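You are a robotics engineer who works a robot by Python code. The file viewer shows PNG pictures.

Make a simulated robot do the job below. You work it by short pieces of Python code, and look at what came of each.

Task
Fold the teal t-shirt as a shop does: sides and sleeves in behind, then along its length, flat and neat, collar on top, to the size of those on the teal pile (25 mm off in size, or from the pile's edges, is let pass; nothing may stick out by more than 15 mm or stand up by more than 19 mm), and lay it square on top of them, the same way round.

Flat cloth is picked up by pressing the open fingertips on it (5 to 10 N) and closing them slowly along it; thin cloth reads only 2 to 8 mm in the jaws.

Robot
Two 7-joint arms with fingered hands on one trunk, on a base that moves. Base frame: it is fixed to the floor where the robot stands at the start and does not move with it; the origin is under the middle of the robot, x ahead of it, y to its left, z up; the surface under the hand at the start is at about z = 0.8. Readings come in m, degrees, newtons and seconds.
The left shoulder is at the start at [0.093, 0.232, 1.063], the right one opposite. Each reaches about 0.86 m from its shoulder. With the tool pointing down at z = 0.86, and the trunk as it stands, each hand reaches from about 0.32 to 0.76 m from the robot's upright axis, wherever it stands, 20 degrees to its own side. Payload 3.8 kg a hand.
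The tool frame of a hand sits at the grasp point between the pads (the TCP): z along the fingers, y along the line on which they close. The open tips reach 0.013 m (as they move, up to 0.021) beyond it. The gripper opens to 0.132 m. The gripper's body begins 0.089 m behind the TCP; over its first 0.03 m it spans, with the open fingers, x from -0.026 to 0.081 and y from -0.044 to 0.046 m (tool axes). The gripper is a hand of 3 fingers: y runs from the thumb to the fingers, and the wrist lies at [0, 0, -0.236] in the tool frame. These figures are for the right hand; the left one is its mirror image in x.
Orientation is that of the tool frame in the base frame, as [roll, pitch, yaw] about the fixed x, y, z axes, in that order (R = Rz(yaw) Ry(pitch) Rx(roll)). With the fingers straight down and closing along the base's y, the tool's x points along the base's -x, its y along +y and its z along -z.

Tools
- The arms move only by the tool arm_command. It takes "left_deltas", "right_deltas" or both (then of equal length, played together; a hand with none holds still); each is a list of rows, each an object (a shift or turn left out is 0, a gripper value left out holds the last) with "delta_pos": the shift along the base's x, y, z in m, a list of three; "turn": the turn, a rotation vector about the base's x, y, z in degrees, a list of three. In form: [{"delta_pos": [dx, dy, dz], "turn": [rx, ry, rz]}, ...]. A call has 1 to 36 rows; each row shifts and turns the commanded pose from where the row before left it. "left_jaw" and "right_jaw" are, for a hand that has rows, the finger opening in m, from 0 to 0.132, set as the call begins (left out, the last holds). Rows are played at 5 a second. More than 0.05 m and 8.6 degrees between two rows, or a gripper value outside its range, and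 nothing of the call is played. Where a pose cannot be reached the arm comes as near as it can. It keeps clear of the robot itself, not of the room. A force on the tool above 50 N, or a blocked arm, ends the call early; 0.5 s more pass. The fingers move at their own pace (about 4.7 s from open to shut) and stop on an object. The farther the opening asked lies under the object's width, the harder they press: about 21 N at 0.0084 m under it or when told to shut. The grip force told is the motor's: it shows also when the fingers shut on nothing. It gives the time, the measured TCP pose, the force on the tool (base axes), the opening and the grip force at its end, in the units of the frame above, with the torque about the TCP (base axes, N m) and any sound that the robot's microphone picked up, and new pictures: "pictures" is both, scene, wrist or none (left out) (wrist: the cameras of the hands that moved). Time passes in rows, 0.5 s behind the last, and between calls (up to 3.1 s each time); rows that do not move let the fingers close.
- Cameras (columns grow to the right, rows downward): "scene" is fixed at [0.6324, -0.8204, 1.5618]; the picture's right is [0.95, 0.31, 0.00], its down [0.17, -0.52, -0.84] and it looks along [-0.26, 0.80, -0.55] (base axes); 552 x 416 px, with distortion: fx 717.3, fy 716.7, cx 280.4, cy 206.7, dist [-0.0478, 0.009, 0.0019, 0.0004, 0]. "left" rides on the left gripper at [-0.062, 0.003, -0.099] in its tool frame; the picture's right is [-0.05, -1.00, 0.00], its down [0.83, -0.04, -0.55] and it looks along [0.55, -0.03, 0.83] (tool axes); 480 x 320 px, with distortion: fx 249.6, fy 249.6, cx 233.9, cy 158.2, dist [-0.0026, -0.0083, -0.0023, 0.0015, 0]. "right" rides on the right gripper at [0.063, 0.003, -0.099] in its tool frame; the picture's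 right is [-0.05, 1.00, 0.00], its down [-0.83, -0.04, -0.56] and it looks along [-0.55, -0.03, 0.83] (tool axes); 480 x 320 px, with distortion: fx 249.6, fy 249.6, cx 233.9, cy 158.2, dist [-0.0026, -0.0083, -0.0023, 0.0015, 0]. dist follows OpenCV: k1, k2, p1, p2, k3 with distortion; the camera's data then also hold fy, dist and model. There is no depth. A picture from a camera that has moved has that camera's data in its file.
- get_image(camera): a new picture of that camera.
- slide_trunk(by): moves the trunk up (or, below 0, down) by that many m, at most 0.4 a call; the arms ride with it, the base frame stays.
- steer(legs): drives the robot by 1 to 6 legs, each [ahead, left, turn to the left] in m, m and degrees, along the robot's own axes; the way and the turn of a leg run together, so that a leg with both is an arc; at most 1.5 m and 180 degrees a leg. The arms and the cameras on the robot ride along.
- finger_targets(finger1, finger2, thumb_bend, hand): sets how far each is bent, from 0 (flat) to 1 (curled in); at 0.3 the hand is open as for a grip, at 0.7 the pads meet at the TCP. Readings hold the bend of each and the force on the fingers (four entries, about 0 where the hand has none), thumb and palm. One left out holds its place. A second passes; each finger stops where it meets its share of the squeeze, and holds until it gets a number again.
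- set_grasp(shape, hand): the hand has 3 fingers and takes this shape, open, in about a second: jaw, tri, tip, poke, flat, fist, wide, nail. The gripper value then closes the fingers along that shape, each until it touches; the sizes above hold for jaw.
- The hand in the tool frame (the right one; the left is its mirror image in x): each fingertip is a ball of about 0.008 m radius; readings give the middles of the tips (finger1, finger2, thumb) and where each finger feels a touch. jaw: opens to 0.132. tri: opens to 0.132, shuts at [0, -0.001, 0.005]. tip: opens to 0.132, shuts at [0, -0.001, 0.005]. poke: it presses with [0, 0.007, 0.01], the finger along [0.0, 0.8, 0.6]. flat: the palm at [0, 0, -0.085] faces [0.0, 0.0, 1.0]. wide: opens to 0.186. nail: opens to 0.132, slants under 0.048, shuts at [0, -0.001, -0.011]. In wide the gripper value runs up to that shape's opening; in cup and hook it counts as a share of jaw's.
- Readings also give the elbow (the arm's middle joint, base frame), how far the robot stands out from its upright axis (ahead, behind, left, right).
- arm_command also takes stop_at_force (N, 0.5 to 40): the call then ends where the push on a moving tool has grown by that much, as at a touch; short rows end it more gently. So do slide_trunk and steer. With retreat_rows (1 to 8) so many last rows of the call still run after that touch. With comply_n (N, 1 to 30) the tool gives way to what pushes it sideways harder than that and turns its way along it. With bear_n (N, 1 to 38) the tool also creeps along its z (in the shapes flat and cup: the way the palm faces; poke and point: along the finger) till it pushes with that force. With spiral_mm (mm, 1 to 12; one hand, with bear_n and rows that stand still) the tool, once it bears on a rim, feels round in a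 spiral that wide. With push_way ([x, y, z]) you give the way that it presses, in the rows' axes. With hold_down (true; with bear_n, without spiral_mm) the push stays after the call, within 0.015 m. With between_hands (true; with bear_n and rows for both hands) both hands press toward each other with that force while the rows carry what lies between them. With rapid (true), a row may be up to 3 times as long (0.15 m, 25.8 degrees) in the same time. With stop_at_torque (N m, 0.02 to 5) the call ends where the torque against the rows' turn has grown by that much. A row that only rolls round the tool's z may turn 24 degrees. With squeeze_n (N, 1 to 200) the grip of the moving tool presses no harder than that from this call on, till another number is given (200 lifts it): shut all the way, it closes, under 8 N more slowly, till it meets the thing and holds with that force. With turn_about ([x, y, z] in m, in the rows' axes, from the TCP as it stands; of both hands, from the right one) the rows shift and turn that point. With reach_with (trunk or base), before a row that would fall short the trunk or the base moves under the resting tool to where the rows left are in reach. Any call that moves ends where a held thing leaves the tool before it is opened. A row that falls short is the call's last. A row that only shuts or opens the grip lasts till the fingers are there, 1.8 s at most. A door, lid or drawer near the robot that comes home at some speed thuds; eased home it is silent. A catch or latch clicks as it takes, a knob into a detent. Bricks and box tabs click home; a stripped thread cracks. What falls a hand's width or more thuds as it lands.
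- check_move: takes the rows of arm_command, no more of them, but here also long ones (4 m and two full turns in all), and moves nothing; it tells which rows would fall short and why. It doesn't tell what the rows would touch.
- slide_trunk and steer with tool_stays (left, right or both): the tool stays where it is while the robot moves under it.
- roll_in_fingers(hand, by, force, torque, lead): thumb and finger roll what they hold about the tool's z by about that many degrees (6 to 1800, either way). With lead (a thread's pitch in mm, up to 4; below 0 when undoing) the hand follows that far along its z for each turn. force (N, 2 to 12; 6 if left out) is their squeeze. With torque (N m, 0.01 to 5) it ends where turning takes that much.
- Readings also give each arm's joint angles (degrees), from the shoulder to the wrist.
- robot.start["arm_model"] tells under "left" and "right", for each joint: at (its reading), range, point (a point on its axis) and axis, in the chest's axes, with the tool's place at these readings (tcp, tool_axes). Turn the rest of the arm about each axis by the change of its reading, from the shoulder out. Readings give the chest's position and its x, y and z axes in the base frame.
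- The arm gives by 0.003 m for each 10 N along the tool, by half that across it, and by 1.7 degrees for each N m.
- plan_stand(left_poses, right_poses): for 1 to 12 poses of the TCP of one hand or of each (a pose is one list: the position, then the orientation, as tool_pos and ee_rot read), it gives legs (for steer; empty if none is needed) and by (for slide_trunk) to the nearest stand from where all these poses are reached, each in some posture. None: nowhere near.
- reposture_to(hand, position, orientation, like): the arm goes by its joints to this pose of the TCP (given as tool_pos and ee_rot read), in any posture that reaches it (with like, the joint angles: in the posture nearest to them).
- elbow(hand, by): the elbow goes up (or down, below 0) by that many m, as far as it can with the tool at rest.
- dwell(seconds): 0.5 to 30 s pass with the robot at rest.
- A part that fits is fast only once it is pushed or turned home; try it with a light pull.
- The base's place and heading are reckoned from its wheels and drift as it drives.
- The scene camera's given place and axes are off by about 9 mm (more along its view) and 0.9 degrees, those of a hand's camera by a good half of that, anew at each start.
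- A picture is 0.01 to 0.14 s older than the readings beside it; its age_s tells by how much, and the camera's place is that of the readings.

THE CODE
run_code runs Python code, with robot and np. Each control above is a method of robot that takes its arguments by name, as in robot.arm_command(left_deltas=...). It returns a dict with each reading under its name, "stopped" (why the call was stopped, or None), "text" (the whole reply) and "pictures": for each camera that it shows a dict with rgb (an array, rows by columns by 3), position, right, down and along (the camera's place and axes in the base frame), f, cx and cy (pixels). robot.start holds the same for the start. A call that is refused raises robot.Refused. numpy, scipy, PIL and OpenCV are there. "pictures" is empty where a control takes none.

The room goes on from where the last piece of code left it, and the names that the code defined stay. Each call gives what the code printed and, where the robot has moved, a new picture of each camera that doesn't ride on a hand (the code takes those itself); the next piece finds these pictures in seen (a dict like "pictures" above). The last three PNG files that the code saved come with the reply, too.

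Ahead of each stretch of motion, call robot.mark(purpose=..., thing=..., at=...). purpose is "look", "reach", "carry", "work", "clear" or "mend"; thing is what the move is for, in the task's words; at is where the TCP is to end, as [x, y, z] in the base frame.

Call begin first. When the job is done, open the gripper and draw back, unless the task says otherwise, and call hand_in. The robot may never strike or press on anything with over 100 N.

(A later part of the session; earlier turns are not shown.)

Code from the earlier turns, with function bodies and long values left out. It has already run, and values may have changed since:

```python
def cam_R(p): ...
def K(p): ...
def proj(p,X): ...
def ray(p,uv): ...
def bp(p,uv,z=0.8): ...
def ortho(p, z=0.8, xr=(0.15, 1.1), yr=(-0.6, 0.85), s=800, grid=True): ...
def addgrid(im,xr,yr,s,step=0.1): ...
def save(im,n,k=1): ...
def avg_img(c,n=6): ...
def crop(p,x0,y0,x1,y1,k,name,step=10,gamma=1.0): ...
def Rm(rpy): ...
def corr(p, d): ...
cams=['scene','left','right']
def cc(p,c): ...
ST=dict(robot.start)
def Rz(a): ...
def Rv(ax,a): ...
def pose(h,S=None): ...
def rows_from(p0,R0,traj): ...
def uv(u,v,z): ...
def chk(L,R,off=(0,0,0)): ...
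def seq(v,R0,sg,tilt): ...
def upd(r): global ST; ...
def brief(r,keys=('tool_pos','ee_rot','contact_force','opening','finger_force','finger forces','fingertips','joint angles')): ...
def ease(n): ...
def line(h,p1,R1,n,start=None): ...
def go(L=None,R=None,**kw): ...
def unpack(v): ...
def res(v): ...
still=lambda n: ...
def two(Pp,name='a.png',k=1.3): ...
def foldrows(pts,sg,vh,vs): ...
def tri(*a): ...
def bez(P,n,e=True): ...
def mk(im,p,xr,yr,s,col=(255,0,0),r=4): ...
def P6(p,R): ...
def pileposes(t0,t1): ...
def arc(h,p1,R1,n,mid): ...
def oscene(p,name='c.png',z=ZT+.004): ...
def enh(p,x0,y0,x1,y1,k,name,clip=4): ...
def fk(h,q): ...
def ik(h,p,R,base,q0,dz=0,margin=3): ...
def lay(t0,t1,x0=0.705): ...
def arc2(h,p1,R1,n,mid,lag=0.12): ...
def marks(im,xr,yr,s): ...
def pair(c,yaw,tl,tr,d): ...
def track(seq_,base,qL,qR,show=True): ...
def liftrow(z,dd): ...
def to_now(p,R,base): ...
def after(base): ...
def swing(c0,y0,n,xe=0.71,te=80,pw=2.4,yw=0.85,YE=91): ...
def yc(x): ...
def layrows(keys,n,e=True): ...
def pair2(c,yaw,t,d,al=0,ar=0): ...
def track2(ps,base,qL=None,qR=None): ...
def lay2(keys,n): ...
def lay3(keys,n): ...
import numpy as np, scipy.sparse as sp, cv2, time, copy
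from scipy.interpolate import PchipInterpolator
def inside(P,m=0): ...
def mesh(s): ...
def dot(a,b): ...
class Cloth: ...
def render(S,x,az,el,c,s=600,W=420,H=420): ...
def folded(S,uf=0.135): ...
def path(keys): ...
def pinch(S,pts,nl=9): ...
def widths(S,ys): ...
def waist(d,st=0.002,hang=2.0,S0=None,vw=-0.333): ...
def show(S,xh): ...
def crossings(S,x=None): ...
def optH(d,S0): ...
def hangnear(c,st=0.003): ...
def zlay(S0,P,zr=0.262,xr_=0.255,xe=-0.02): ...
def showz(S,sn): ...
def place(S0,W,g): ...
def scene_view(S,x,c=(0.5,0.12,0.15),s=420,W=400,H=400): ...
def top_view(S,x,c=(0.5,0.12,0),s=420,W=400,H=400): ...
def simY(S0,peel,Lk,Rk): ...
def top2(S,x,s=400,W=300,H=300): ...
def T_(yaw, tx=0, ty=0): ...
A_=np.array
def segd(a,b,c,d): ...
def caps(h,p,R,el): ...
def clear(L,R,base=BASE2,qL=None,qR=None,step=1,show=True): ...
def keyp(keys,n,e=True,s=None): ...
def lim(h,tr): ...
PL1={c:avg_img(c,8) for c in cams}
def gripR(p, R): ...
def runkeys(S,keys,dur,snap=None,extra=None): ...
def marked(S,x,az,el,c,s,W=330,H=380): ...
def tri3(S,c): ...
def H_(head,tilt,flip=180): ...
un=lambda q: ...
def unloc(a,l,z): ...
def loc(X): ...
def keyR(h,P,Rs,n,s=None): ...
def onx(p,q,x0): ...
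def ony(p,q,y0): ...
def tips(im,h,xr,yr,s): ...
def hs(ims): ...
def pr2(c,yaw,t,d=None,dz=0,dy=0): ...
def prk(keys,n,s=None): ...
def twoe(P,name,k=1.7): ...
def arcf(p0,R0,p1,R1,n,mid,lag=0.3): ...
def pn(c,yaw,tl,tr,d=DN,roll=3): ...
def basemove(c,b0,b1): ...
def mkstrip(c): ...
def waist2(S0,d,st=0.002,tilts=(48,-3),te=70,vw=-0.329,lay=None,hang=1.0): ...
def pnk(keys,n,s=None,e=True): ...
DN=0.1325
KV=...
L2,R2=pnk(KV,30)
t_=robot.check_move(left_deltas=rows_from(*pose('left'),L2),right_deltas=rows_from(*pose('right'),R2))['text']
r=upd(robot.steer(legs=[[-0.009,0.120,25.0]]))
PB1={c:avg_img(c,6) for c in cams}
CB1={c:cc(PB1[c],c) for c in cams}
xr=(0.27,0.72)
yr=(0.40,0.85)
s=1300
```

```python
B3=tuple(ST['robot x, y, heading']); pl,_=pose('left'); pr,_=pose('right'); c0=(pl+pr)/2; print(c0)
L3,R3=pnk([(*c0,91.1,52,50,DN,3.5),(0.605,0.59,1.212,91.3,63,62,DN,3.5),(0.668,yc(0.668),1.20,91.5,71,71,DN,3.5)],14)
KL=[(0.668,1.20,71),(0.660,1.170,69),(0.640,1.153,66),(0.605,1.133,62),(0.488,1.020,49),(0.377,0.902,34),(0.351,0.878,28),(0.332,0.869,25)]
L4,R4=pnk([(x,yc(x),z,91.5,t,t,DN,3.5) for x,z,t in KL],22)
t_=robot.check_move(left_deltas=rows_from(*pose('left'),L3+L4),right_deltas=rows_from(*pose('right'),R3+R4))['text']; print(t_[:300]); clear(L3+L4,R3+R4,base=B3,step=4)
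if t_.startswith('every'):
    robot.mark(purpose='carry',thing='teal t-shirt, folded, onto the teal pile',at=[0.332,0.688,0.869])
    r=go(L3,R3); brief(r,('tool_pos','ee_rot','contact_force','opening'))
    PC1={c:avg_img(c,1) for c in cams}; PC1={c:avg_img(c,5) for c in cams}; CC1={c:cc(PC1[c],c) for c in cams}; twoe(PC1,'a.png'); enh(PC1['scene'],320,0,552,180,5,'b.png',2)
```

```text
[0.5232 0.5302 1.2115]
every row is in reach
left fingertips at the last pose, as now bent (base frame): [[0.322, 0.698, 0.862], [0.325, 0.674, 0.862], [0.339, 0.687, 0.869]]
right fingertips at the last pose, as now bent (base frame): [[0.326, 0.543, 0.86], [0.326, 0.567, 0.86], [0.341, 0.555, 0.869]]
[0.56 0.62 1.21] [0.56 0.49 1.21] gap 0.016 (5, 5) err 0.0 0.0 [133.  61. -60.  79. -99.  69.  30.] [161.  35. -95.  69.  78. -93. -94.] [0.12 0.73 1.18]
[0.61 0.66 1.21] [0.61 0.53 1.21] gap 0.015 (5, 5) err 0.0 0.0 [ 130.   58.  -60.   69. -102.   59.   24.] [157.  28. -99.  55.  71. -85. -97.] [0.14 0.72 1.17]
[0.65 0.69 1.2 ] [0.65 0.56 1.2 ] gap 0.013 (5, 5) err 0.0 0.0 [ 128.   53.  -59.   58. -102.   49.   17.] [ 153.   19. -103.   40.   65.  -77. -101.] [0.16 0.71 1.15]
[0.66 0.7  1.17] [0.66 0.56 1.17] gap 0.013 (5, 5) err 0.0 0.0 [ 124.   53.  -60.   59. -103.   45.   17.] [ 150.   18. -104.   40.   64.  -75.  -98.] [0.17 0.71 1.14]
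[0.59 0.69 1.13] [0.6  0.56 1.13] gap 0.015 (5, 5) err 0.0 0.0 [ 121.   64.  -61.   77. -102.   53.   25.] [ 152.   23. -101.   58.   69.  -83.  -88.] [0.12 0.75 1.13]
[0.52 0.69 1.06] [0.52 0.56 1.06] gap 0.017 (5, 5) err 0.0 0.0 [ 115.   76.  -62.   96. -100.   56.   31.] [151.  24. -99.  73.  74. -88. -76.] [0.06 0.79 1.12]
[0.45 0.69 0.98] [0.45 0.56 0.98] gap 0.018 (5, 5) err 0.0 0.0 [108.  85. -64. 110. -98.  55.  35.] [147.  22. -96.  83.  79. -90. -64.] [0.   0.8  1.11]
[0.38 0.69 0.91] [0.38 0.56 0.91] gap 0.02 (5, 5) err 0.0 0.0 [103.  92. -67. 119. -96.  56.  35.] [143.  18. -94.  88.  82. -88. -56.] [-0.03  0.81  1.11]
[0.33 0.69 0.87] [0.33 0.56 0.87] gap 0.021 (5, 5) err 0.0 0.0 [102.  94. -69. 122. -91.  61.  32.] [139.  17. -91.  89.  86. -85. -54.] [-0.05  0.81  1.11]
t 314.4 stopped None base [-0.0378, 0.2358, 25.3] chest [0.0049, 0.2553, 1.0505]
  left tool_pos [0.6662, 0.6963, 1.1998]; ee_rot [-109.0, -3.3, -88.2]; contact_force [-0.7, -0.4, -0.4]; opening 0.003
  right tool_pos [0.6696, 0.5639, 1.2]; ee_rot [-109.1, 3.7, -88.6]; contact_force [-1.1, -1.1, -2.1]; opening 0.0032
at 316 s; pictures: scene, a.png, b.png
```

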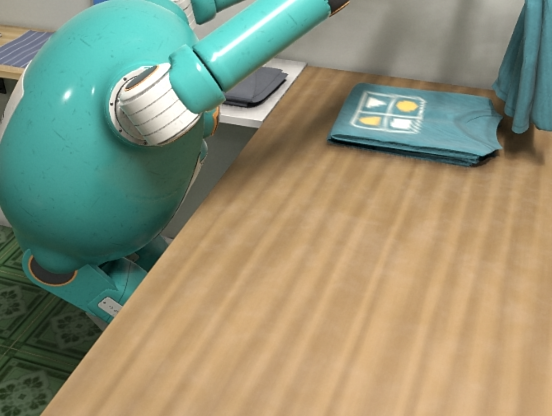

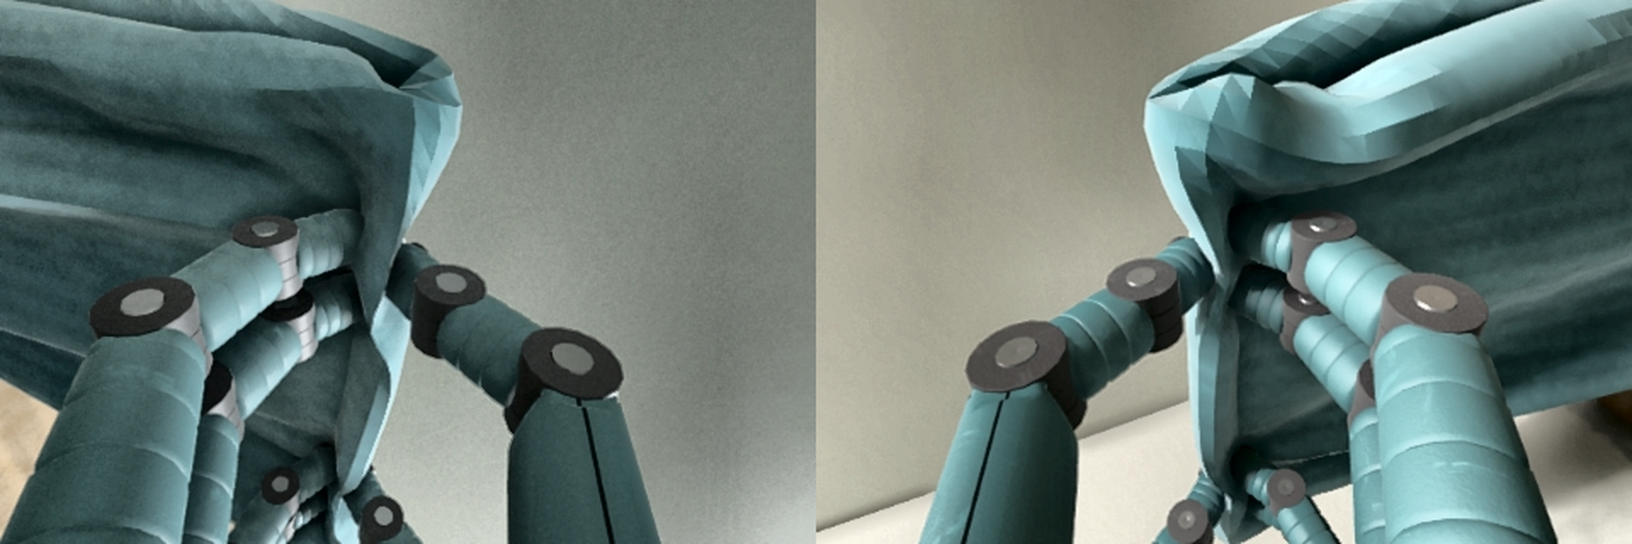

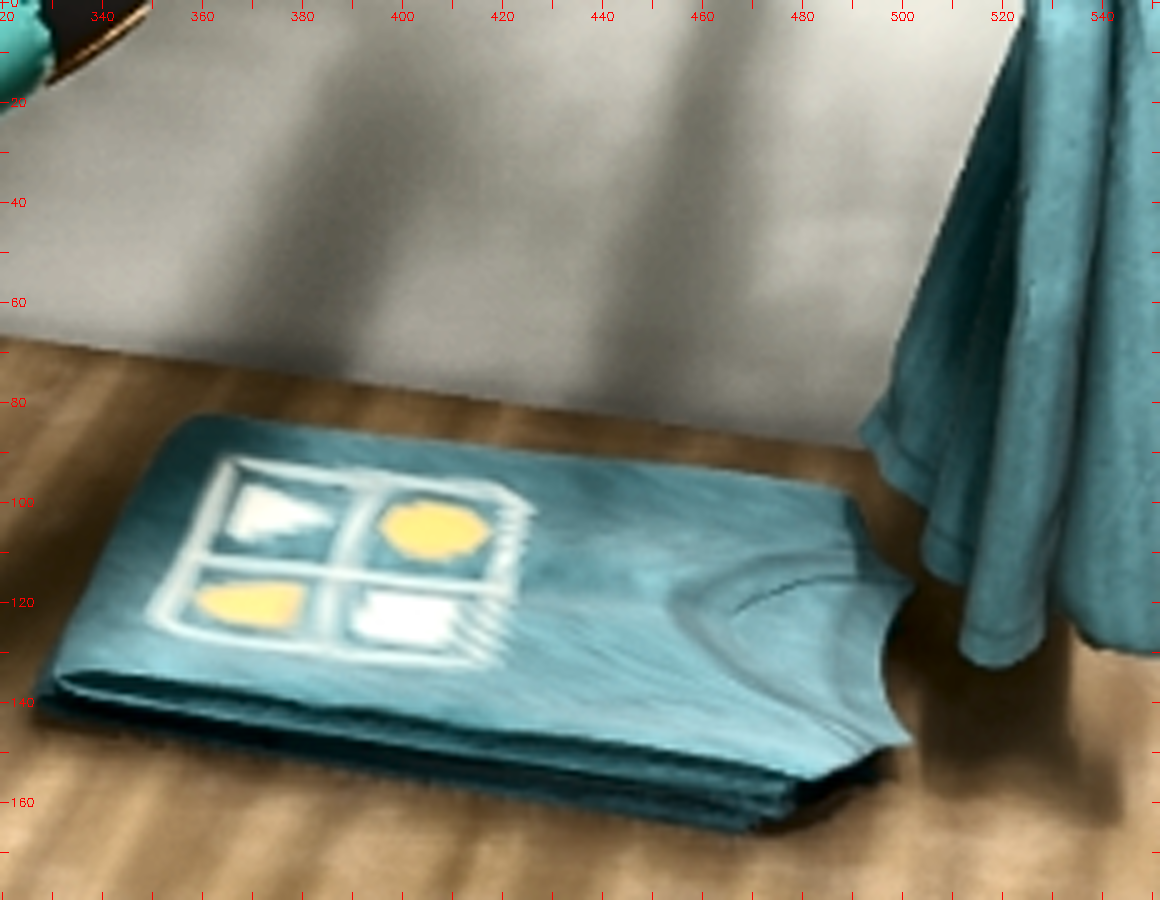

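```python
for y0,qs in((0.50,[(519,133),(545,130)]),(0.58,[(509,116)]),(0.68,[(497,95)]),(0.74,[(492,86)])): print(y0,ony(CC1['scene'],qs,y0).round(3).tolist())
print(bp(CC1['scene'],[(519,133),(509,116),(503,101),(497,95),(492,86)],0.882).round(3))
```

```text
0.5 [[0.696, 0.5, 0.89], [0.743, 0.5, 0.905]]
0.58 [[0.673, 0.58, 0.885]]
0.68 [[0.642, 0.68, 0.883]]
0.74 [[0.628, 0.74, 0.876]]
[[0.697 0.517 0.882]
 [0.673 0.586 0.882]
 [0.657 0.655 0.882]
 [0.642 0.682 0.882]
 [0.628 0.726 0.882]]
at 316 s; pictures: none, as the robot has not moved
```

```python
KL=[(0.668,1.20,71),(0.666,1.172,69),(0.655,1.152,67),(0.617,1.130,63),(0.494,1.019,49),(0.379,0.902,34),(0.351,0.878,28),(0.332,0.869,25)]
L4,R4=pnk([(x,yc(x),z,91.5,t,t,DN,3.5) for x,z,t in KL],28); print(lim('left',L4))
robot.mark(purpose='carry',thing='teal t-shirt, folded, onto the teal pile',at=[0.330,0.688,0.869])
r=go(L4,R4); brief(r)
PD1={c:avg_img(c,8) for c in cams}; CD1={c:cc(PD1[c],c) for c in cams}; twoe(PD1,'a.png'); enh(PD1['scene'],300,40,530,180,6,'b.png',2)
xr=(0.25,0.74); yr=(0.42,0.85); s=1250
save(hs([ortho(CD1[c],0.853,xr,yr,s) for c in('scene','right','left')]),'c.png')
```

```text
(np.float64(0.022), np.float64(2.5))
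t 321.8 stopped None base [-0.0378, 0.2358, 25.3] chest [0.0051, 0.2554, 1.0501]
  left tool_pos [0.3305, 0.687, 0.8694]; ee_rot [-155.2, -4.0, -88.7]; contact_force [0.5, -0.5, 0.9]; opening 0.0032; finger_force 21.2; finger forces [0.0, 0.0, 0.0, 0.0, 0.0, 0.0]; fingertips [[-0.0118, 0.0104, 0.0038], [0.0117, 0.0084, 0.005], [-0.0008, -0.0069, 0.0028]]; joint angles [98.8, 93.4, -65.8, 121.1, -90.9, 61.6, 31.7]
  right tool_pos [0.3343, 0.5553, 0.8692]; ee_rot [-154.8, 3.5, -88.3]; contact_force [1.0, 0.3, 0.5]; opening 0.0032; finger_force 20.6; finger forces [0.0, 0.1, 0.0, 0.0, 0.0, 0.0]; fingertips [[0.0116, 0.0117, 0.0035], [-0.0122, 0.0117, 0.0063], [0.0001, -0.0065, 0.0034]]; joint angles [137.8, 17.1, -90.1, 89.4, 84.8, -86.6, -53.7]
at 322 s; pictures: scene, a.png, b.png, c.png
```

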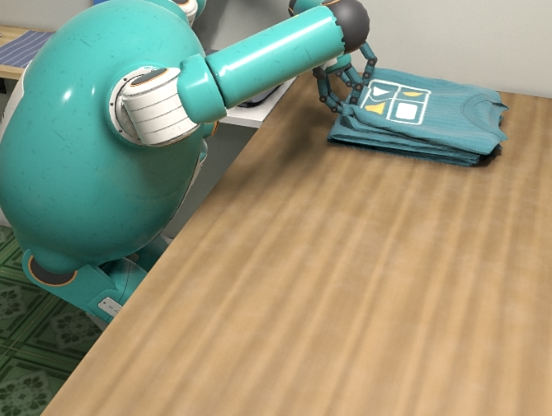

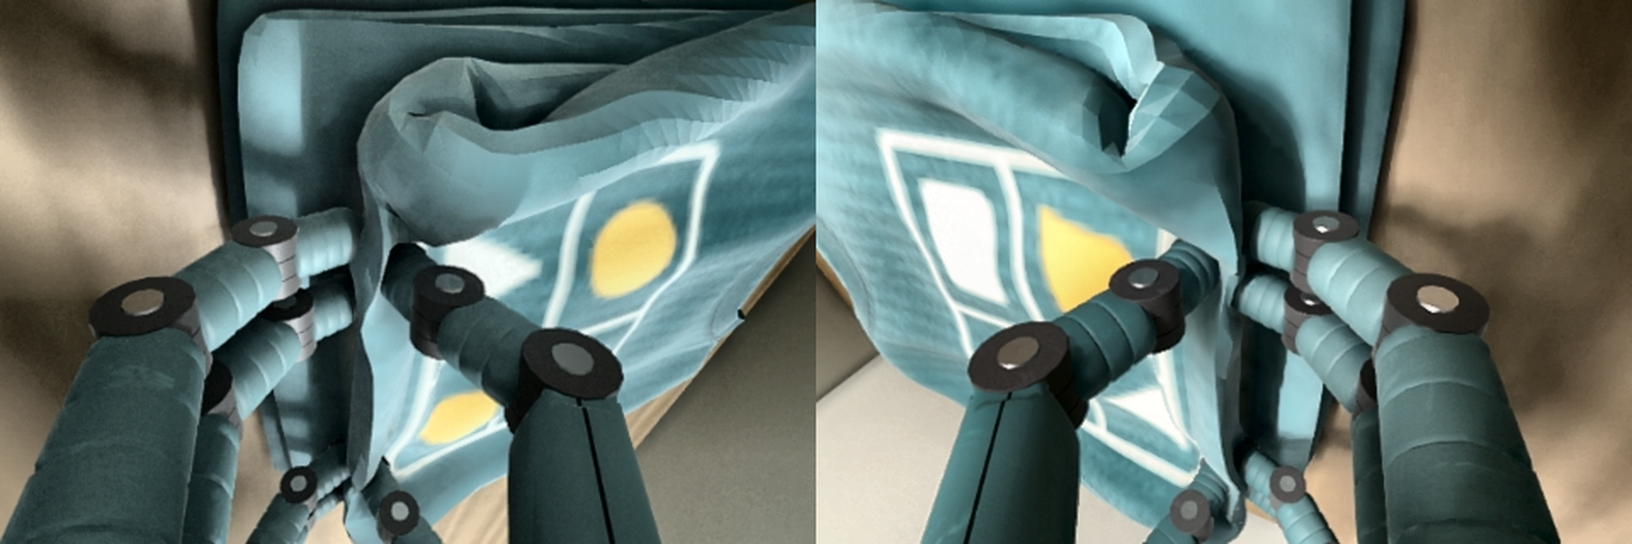

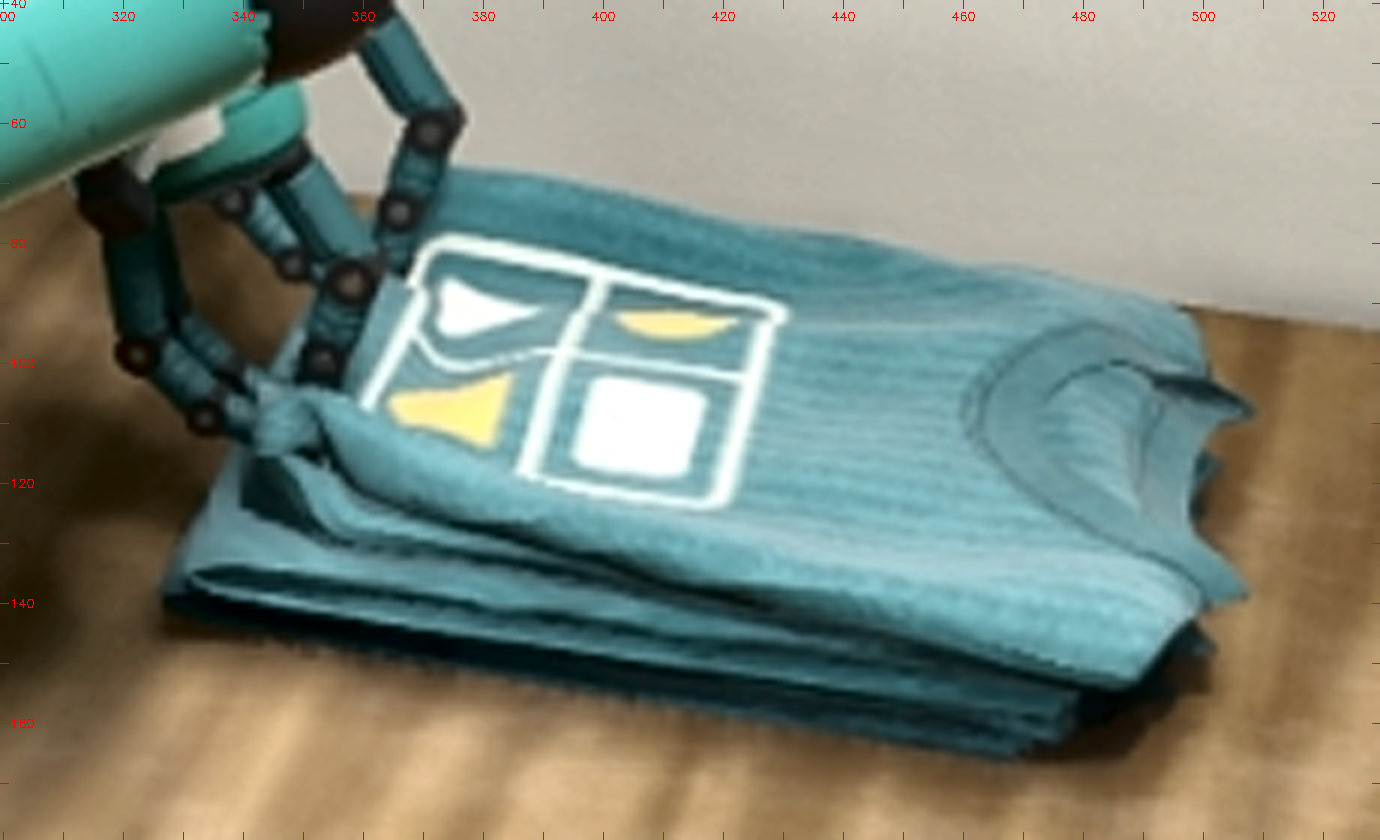

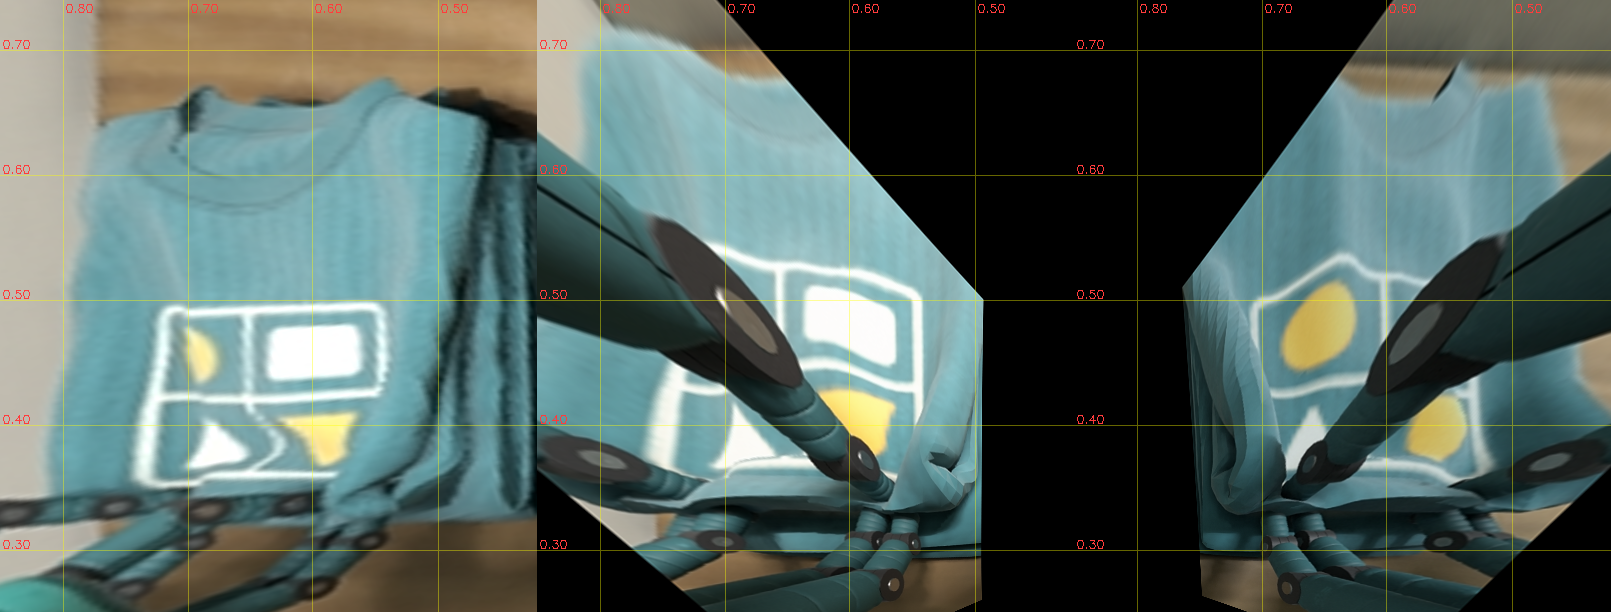

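```python
L5,R5=pnk([(0.332,yc(0.332),0.869,91.5,25,25,DN,3.5),(0.324,yc(0.324),0.866,91.5,37,37,DN,3.5)],5)
def relk(keys,n):
    f=PchipInterpolator(np.linspace(0,1,len(keys)),np.array(keys,float)); ps=[pn([k[0],yc(0.324),k[1]],91.5,k[2],k[2],k[3],3.5) for k in f(np.arange(1,n+1)/n)]; return [a for a,b in ps],[b for a,b in ps]
La,Ra=relk([(0.324,0.866,37,DN),(0.3225,0.866,37,DN),(0.316,0.869,36,DN),(0.306,0.874,35,DN)],7)
Lb,Rb=relk([(0.306,0.874,35,DN),(0.298,0.90,28,0.14),(0.31,0.94,18,0.17),(0.345,0.965,12,0.21)],8)
t_=robot.check_move(left_deltas=rows_from(*pose('left'),L5+La+Lb),right_deltas=rows_from(*pose('right'),R5+Ra+Rb))['text']; print(t_[:300]); clear(L5+La+Lb,R5+Ra+Rb,base=B3,step=4)
if t_.startswith('every'):
    robot.mark(purpose='carry',thing='teal t-shirt, folded, onto the teal pile',at=[0.322,0.687,0.866])
    r=go(L5,R5); brief(r,('tool_pos','contact_force','opening'))
    robot.mark(purpose='clear',thing='teal t-shirt',at=[0.342,0.726,0.965])
    r=go(La+Lb,Ra+Rb,left_jaw=0.045,right_jaw=0.045); brief(r)
    PE1={c:avg_img(c,10) for c in cams}; CE1={c:cc(PE1[c],c) for c in cams}; twoe(PE1,'a.png'); enh(PE1['scene'],300,40,530,180,6,'b.png',2)
    save(hs([ortho(CE1[c],0.853,xr,yr,s) for c in('scene','right','left')]),'c.png')
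```

```text
every row is in reach
left fingertips at the last pose, as now bent (base frame): [[0.332, 0.738, 0.958], [0.335, 0.714, 0.959], [0.35, 0.727, 0.963]]
right fingertips at the last pose, as now bent (base frame): [[0.337, 0.504, 0.957], [0.338, 0.528, 0.957], [0.354, 0.516, 0.963]]
[0.32 0.69 0.87] [0.33 0.56 0.87] gap 0.02 (5, 5) err 0.0 0.0 [  94.  101.  -67.  129. -102.   48.   39.] [141.  12. -94.  91.  80. -90. -46.] [-0.09  0.8   1.11]
[0.32 0.69 0.87] [0.32 0.56 0.87] gap 0.019 (5, 5) err 0.0 0.0 [  93.  102.  -67.  131. -104.   45.   40.] [141.  11. -94.  91.  79. -91. -45.] [-0.09  0.8   1.12]
[0.3  0.69 0.87] [0.31 0.56 0.87] gap 0.02 (5, 5) err 0.0 0.0 [  94.  105.  -66.  132. -100.   47.   38.] [142.  11. -92.  91.  81. -91. -45.] [-0.11  0.8   1.12]
[0.3  0.7  0.92] [0.3  0.55 0.92] gap 0.041 (5, 5) err 0.0 0.0 [103. 100. -62. 122. -82.  69.  27.] [142.  19. -84.  92.  90. -91. -53.] [-0.08  0.8   1.13]
[0.34 0.73 0.96] [0.35 0.52 0.96] gap 0.099 (5, 5) err 0.0 0.0 [113.  85. -63.  98. -77.  90.  19.] [139.  30. -78.  90.  99. -93. -66.] [0.01 0.8  1.13]
t 323.2 stopped None base [-0.0378, 0.2358, 25.3] chest [0.005, 0.2553, 1.0501]
  left tool_pos [0.3225, 0.6872, 0.8658]; contact_force [0.2, -0.6, 1.4]; opening 0.0032
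  right tool_pos [0.326, 0.5551, 0.8664]; contact_force [1.2, 0.1, 0.9]; opening 0.0032
t 326.9 stopped None base [-0.0378, 0.2358, 25.3] chest [0.0048, 0.2554, 1.0507]
  left tool_pos [0.3419, 0.7263, 0.9653]; ee_rot [-168.0, -3.5, -88.4]; contact_force [-0.5, 0.3, 0.5]; opening 0.0456; finger_force 0.1; finger forces [0.0, 0.1, 0.1, 0.0, 0.1, 0.1]; fingertips [[-0.0117, 0.0313, 0.0049], [0.0121, 0.0303, 0.0047], [-0.0002, -0.0325, 0.0034]]; joint angles [112.4, 84.4, -62.3, 98.4, -77.5, 90.3, 19.3]
  right tool_pos [0.3469, 0.5157, 0.9644]; ee_rot [-167.9, 3.2, -88.5]; contact_force [-0.2, -0.8, -0.2]; opening 0.0462; finger_force 0.1; finger forces [0.0, 0.0, 0.1, 0.1, 0.0, 0.0]; fingertips [[0.0123, 0.0312, 0.0046], [-0.0116, 0.0309, 0.0052], [-0.0003, -0.0326, 0.0036]]; joint angles [138.8, 30.0, -77.9, 90.1, 98.7, -92.9, -65.4]
at 327 s; pictures: scene, a.png, b.png, c.png
```

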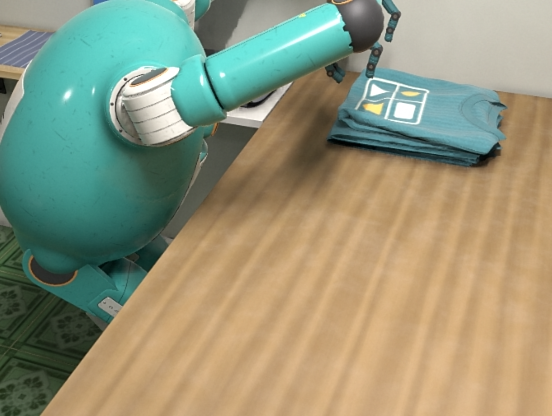

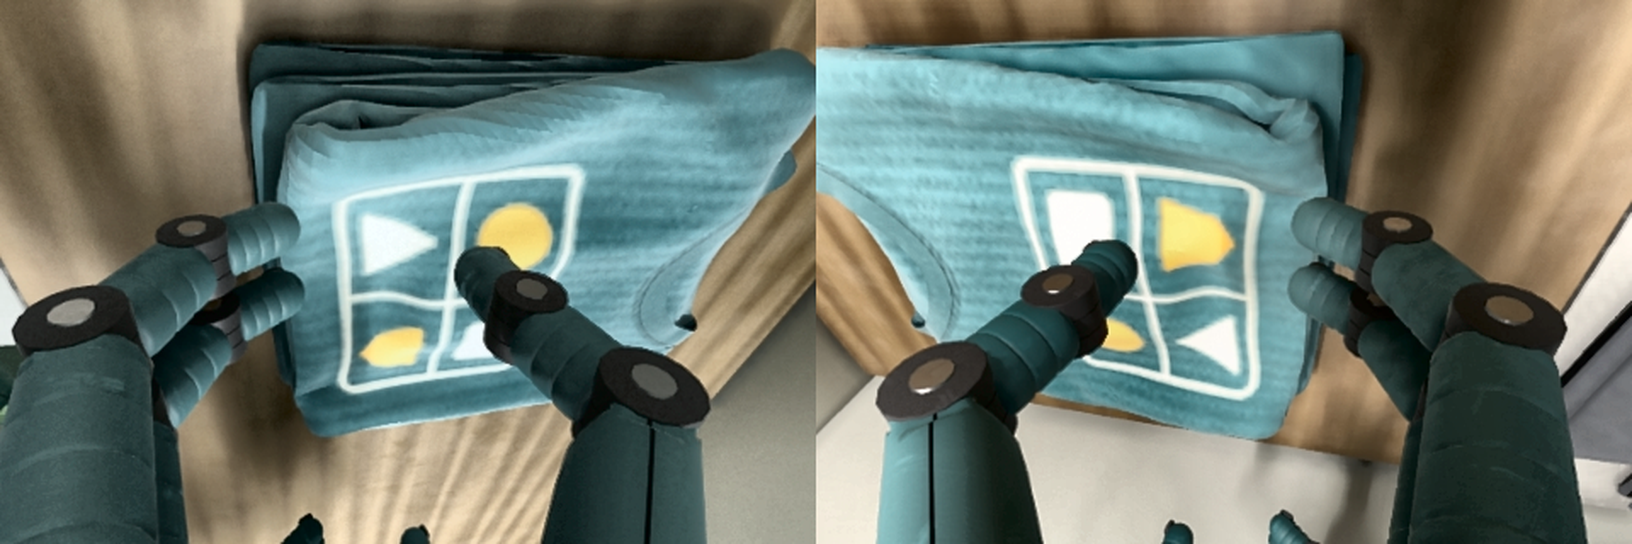

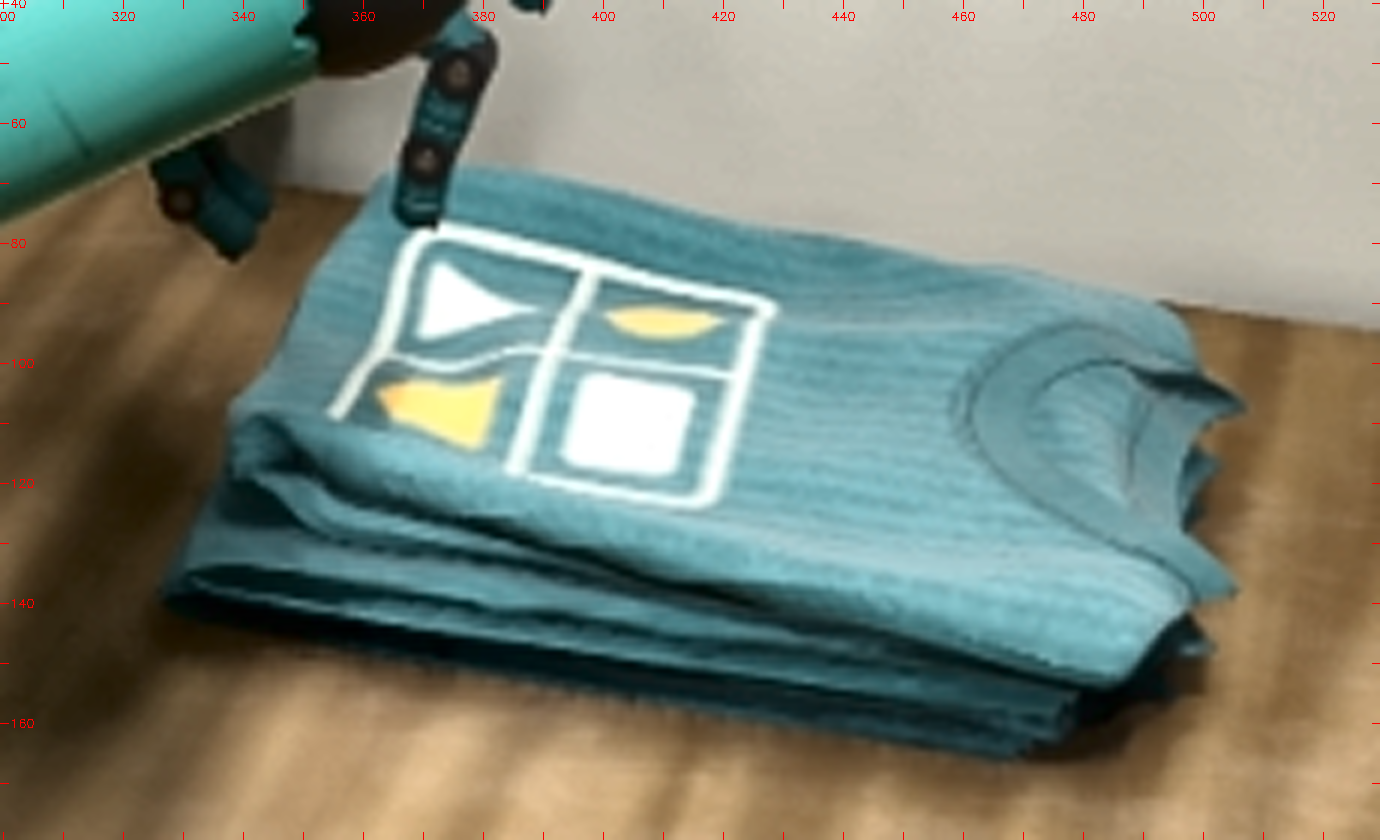

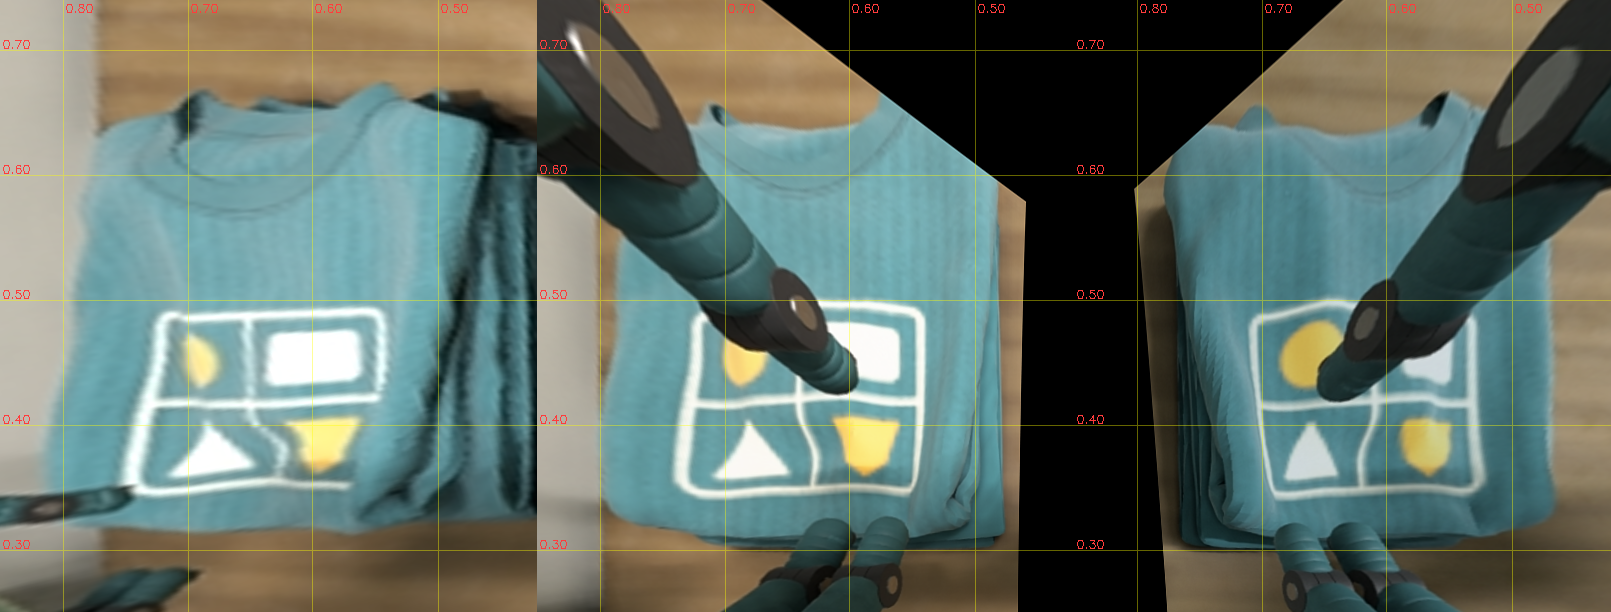

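```python
PE1={c:avg_img(c,16) for c in cams}; CE1={c:cc(PE1[c],c) for c in cams}
F={'corner waist far':dict(left=(200.5,120),right=(258,229),scene=(368.5,79)),'corner waist near':dict(left=(202,226),right=(258,112)),
'corner top far':dict(left=(342,99),scene=(427.5,91)),'corner top near':dict(right=(118.5,94.5),scene=(418,122)),
'cross':dict(left=(266,178),right=(196.5,175),scene=(391,98)),'mid waist':dict(left=(203,175),right=(256.5,174.5),scene=(363,99)),
'mid far':dict(left=(276,105),right=(205,220),scene=(399,84)),'mid near':dict(left=(254,219),right=(185,100),scene=(385.5,117.5)),
'far collar tip':dict(right=(57,186),scene=(507,107)),'near collar tip':dict(left=(410,186),scene=(506,138))}
for k,v in F.items():
    X,e=tri(*[(CE1[c],q) for c,q in v.items()]); print(k,X.round(3),e)
enh(PE1['left'],135,15,480,270,4,'a.png',2.5); enh(PE1['right'],0,10,335,270,4,'b.png',2.5)
print([np.round(CE1[c]['position'],3) for c in cams])
```

```text
corner waist far [0.345 0.699 0.871] [[3.3, -1.9], [-2.7, -1.5], [-2.7, -0.8]]
corner waist near [0.347 0.546 0.863] [[-0.3, 0.0], [-0.4, -0.0]]
corner top far [0.487 0.709 0.855] [[2.1, -0.2], [-0.8, 0.4]]
corner top near [0.491 0.544 0.855] [[-2.6, 2.1], [-1.1, 1.1]]
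cross [0.415 0.624 0.867] [[0.2, -1.9], [-2.9, -1.6], [-1.5, -0.9]]
mid waist [0.35  0.624 0.855] [[2.4, -1.9], [-2.8, -1.7], [-2.6, -1.1]]
mid far [0.415 0.708 0.863] [[4.5, -1.9], [-1.8, -1.1], [-2.7, -0.1]]
mid near [0.419 0.542 0.857] [[1.6, -1.2], [-3.0, -0.1], [-2.2, -0.0]]
far collar tip [0.668 0.712 0.842] [[-0.4, 0.5], [-0.1, 0.4]]
near collar tip [0.675 0.558 0.844] [[0.7, 0.1], [-0.3, 0.3]]
[array([ 0.636, -0.826,  1.561]), array([0.319, 0.799, 1.059]), array([0.322, 0.444, 1.06 ])]
at 327 s; pictures: a.png, b.png
```

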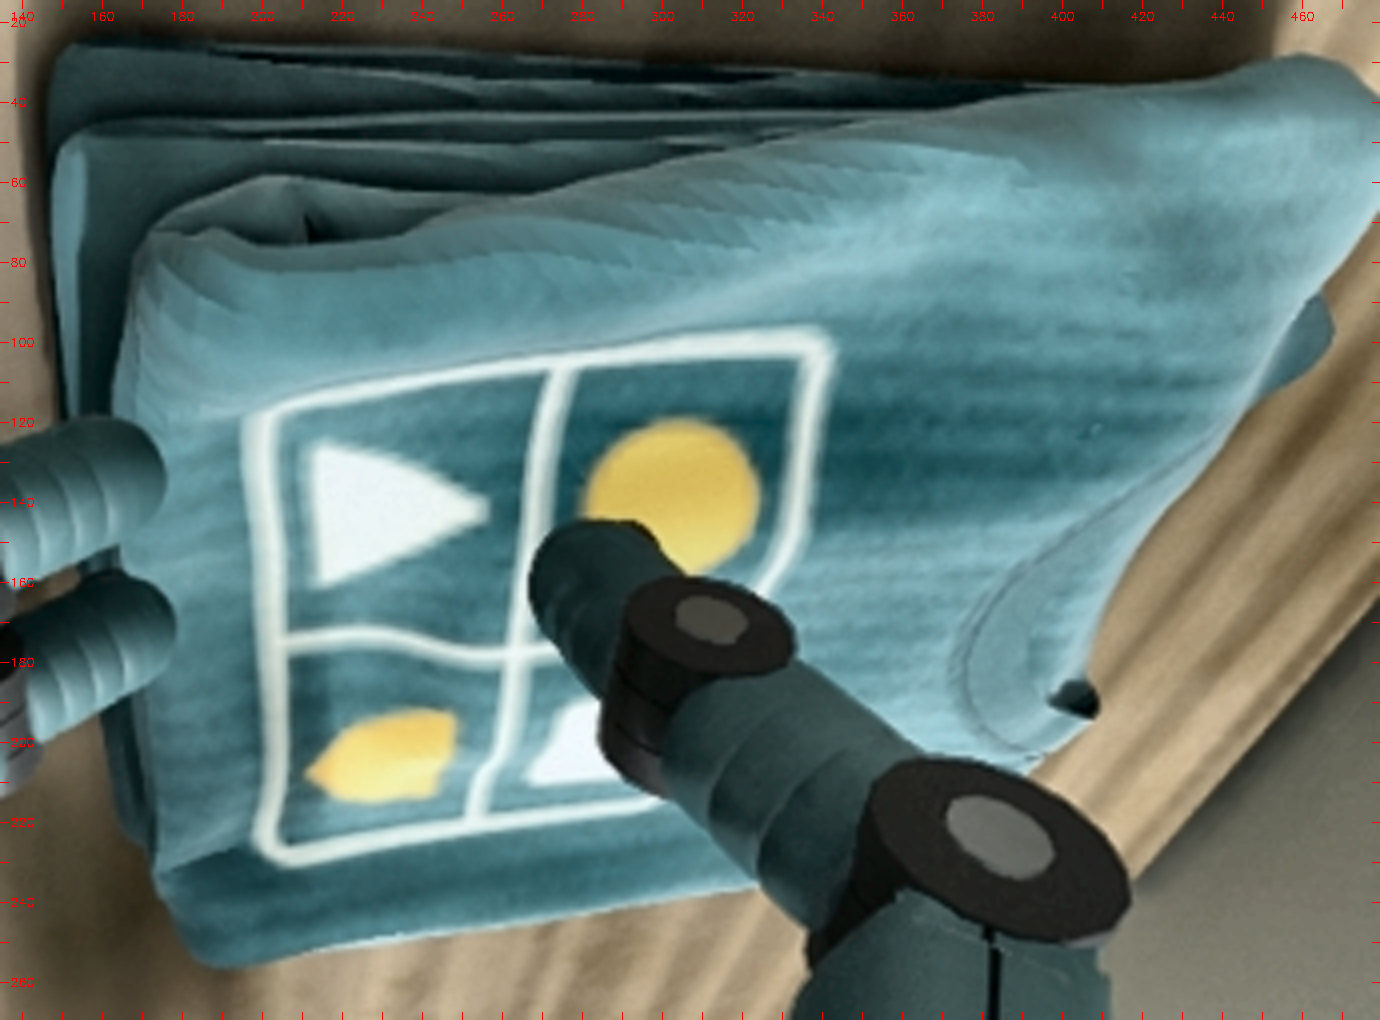

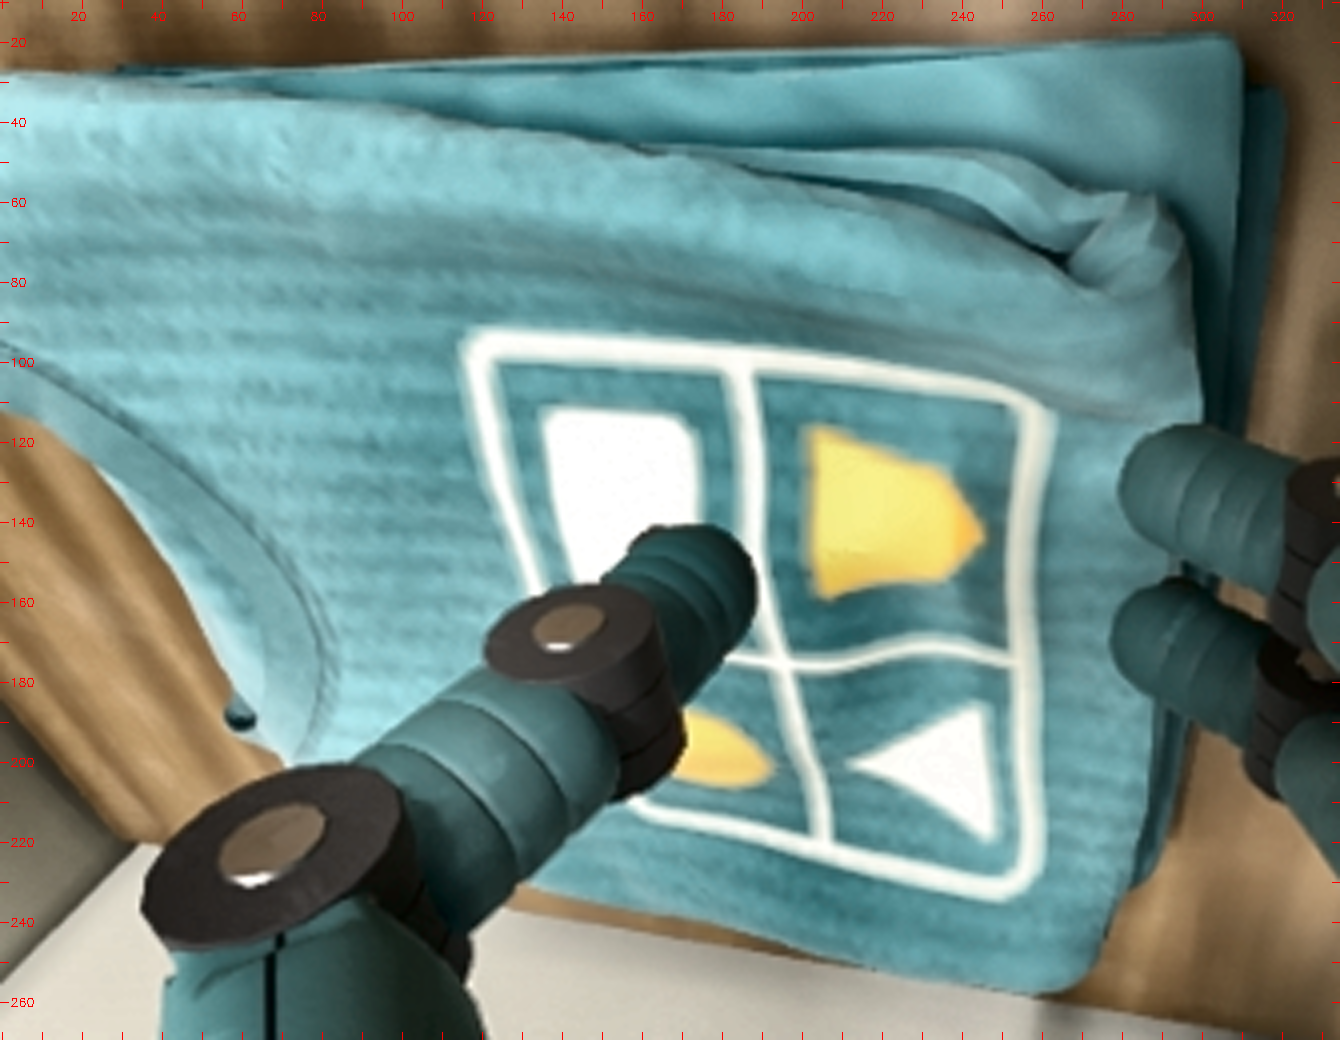

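```python
def crest(CE,farL,farR,farS,nearR,nearL):
    print('far outer',bp(CE['left'],farL,0.868)[:,:2].round(3).tolist())
    for y0 in(0.725,0.74): print('far crest',y0,ony(CE['right'],farR,y0)[:,[0,2]].round(3).tolist(),'| scene',ony(CE['scene'],farS,y0)[:,[0,2]].round(3).tolist())
    print('near outer',bp(CE['right'],nearR,0.865)[:,:2].round(3).tolist())
    for y0 in(0.505,0.52): print('near crest',y0,ony(CE['left'],nearL,y0)[:,[0,2]].round(3).tolist())
crest(CE1,[(172,73),(200,75),(230,72),(270,62),(330,46),(400,36),(460,28)],[(272,250),(255,257),(230,254),(200,246),(170,237),(130,231)],[(378,67),(390,69),(410,74),(425,78),(440,79),(460,83),(492,89)],
 [(296,72),(284,58),(262,76),(230,62),(170,47),(100,36),(0,27)],[(178,248),(192,256),(230,251),(280,243),(325,236)])
print(bp(CE1['left'],[(150,25),(150,48),(300,30),(300,43)],0.83).round(3),bp(CE1['right'],[(308,20),(320,33),(100,25)],0.835).round(3))
```

```text
far outer [[0.321, 0.735], [0.341, 0.734], [0.365, 0.737], [0.396, 0.745], [0.444, 0.759], [0.506, 0.77], [0.565, 0.78]]
far crest 0.725 [[0.322, 0.881], [0.341, 0.894], [0.372, 0.896], [0.412, 0.892], [0.456, 0.887], [0.514, 0.889]] | scene [[0.367, 0.891], [0.395, 0.89], [0.442, 0.884], [0.477, 0.88], [0.511, 0.882], [0.557, 0.879], [0.629, 0.875]]
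far crest 0.74 [[0.322, 0.871], [0.342, 0.885], [0.375, 0.887], [0.417, 0.883], [0.463, 0.878], [0.524, 0.879]] | scene [[0.364, 0.885], [0.393, 0.884], [0.44, 0.878], [0.476, 0.873], [0.51, 0.876], [0.556, 0.873], [0.629, 0.869]]
near outer [[0.318, 0.51], [0.328, 0.5], [0.344, 0.514], [0.369, 0.504], [0.417, 0.494], [0.478, 0.486], [0.579, 0.479]]
near crest 0.505 [[0.316, 0.862], [0.333, 0.877], [0.383, 0.877], [0.455, 0.876], [0.525, 0.875]]
near crest 0.52 [[0.317, 0.872], [0.333, 0.886], [0.38, 0.886], [0.448, 0.885], [0.515, 0.884]]
[[0.306 0.76  0.83 ]
 [0.304 0.743 0.83 ]
 [0.435 0.763 0.83 ]
 [0.438 0.753 0.83 ]] [[0.313 0.48  0.835]
 [0.302 0.489 0.835]
 [0.498 0.483 0.835]]
at 327 s; pictures: none, as the robot has not moved
```

```python
def press_pose(f,t,z):
    f=A_(f);t=A_(t); d=t-f; return A_([*(f+t)/2,z]),T_(90+np.degrees(np.arctan2(d[1],d[0])))
aL=press_pose((0.340,0.724),(0.445,0.742),0.915); bL=press_pose((0.335,0.735),(0.440,0.743),0.868)
aR=press_pose((0.340,0.521),(0.445,0.507),0.912); bR=press_pose((0.335,0.511),(0.440,0.505),0.868)
L=arc('left',*aL,8,[aL[0]+[-0.01,0,0.04]]); L+=line('left',*bL,7,start=L[-1]); R=arc('right',*aR,8,[aR[0]+[-0.01,0,0.04]]); R+=line('right',*bR,7,start=R[-1])
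chk(L,R)
robot.mark(purpose='work',thing='teal t-shirt: press the waist corners flat',at=[0.388,0.739,0.857])
r=go(L,R,left_jaw=0.09,right_jaw=0.09); brief(r,('tool_pos','contact_force'))
r=upd(robot.arm_command(left_deltas=still(7),right_deltas=still(7),bear_n=10)); brief(r,('tool_pos','contact_force'))
PF1={c:avg_img(c,5) for c in cams}; twoe(PF1,'a.png'); enh(PF1['scene'],300,40,530,180,6,'b.png',2)
```

```text
every row is in reach
left fingertips at the last pose, as now bent (base frame): [[0.356, 0.749, 0.863], [0.358, 0.725, 0.863], [0.419, 0.742, 0.864]]
right fingertips at the last pose, as now bent (base frame): [[0.356, 0.498, 0.863], [0.358, 0.522, 0.863], [0.42, 0.506, 0.864]]
t 330.2 stopped None base [-0.0378, 0.2358, 25.3] chest [0.0047, 0.2553, 1.0507]
  left tool_pos [0.3868, 0.7395, 0.8681]; contact_force [0.7, 0.0, 1.9]
  right tool_pos [0.3879, 0.508, 0.8688]; contact_force [0.7, -0.2, 1.4]
t 332.2 stopped None base [-0.0378, 0.2358, 25.3] chest [0.0041, 0.2544, 1.051]
  left tool_pos [0.3869, 0.7392, 0.8632]; contact_force [0.8, 0.2, 9.1]
  right tool_pos [0.3881, 0.5079, 0.8624]; contact_force [1.3, -1.6, 9.9]
at 332 s; pictures: scene, a.png, b.png
```

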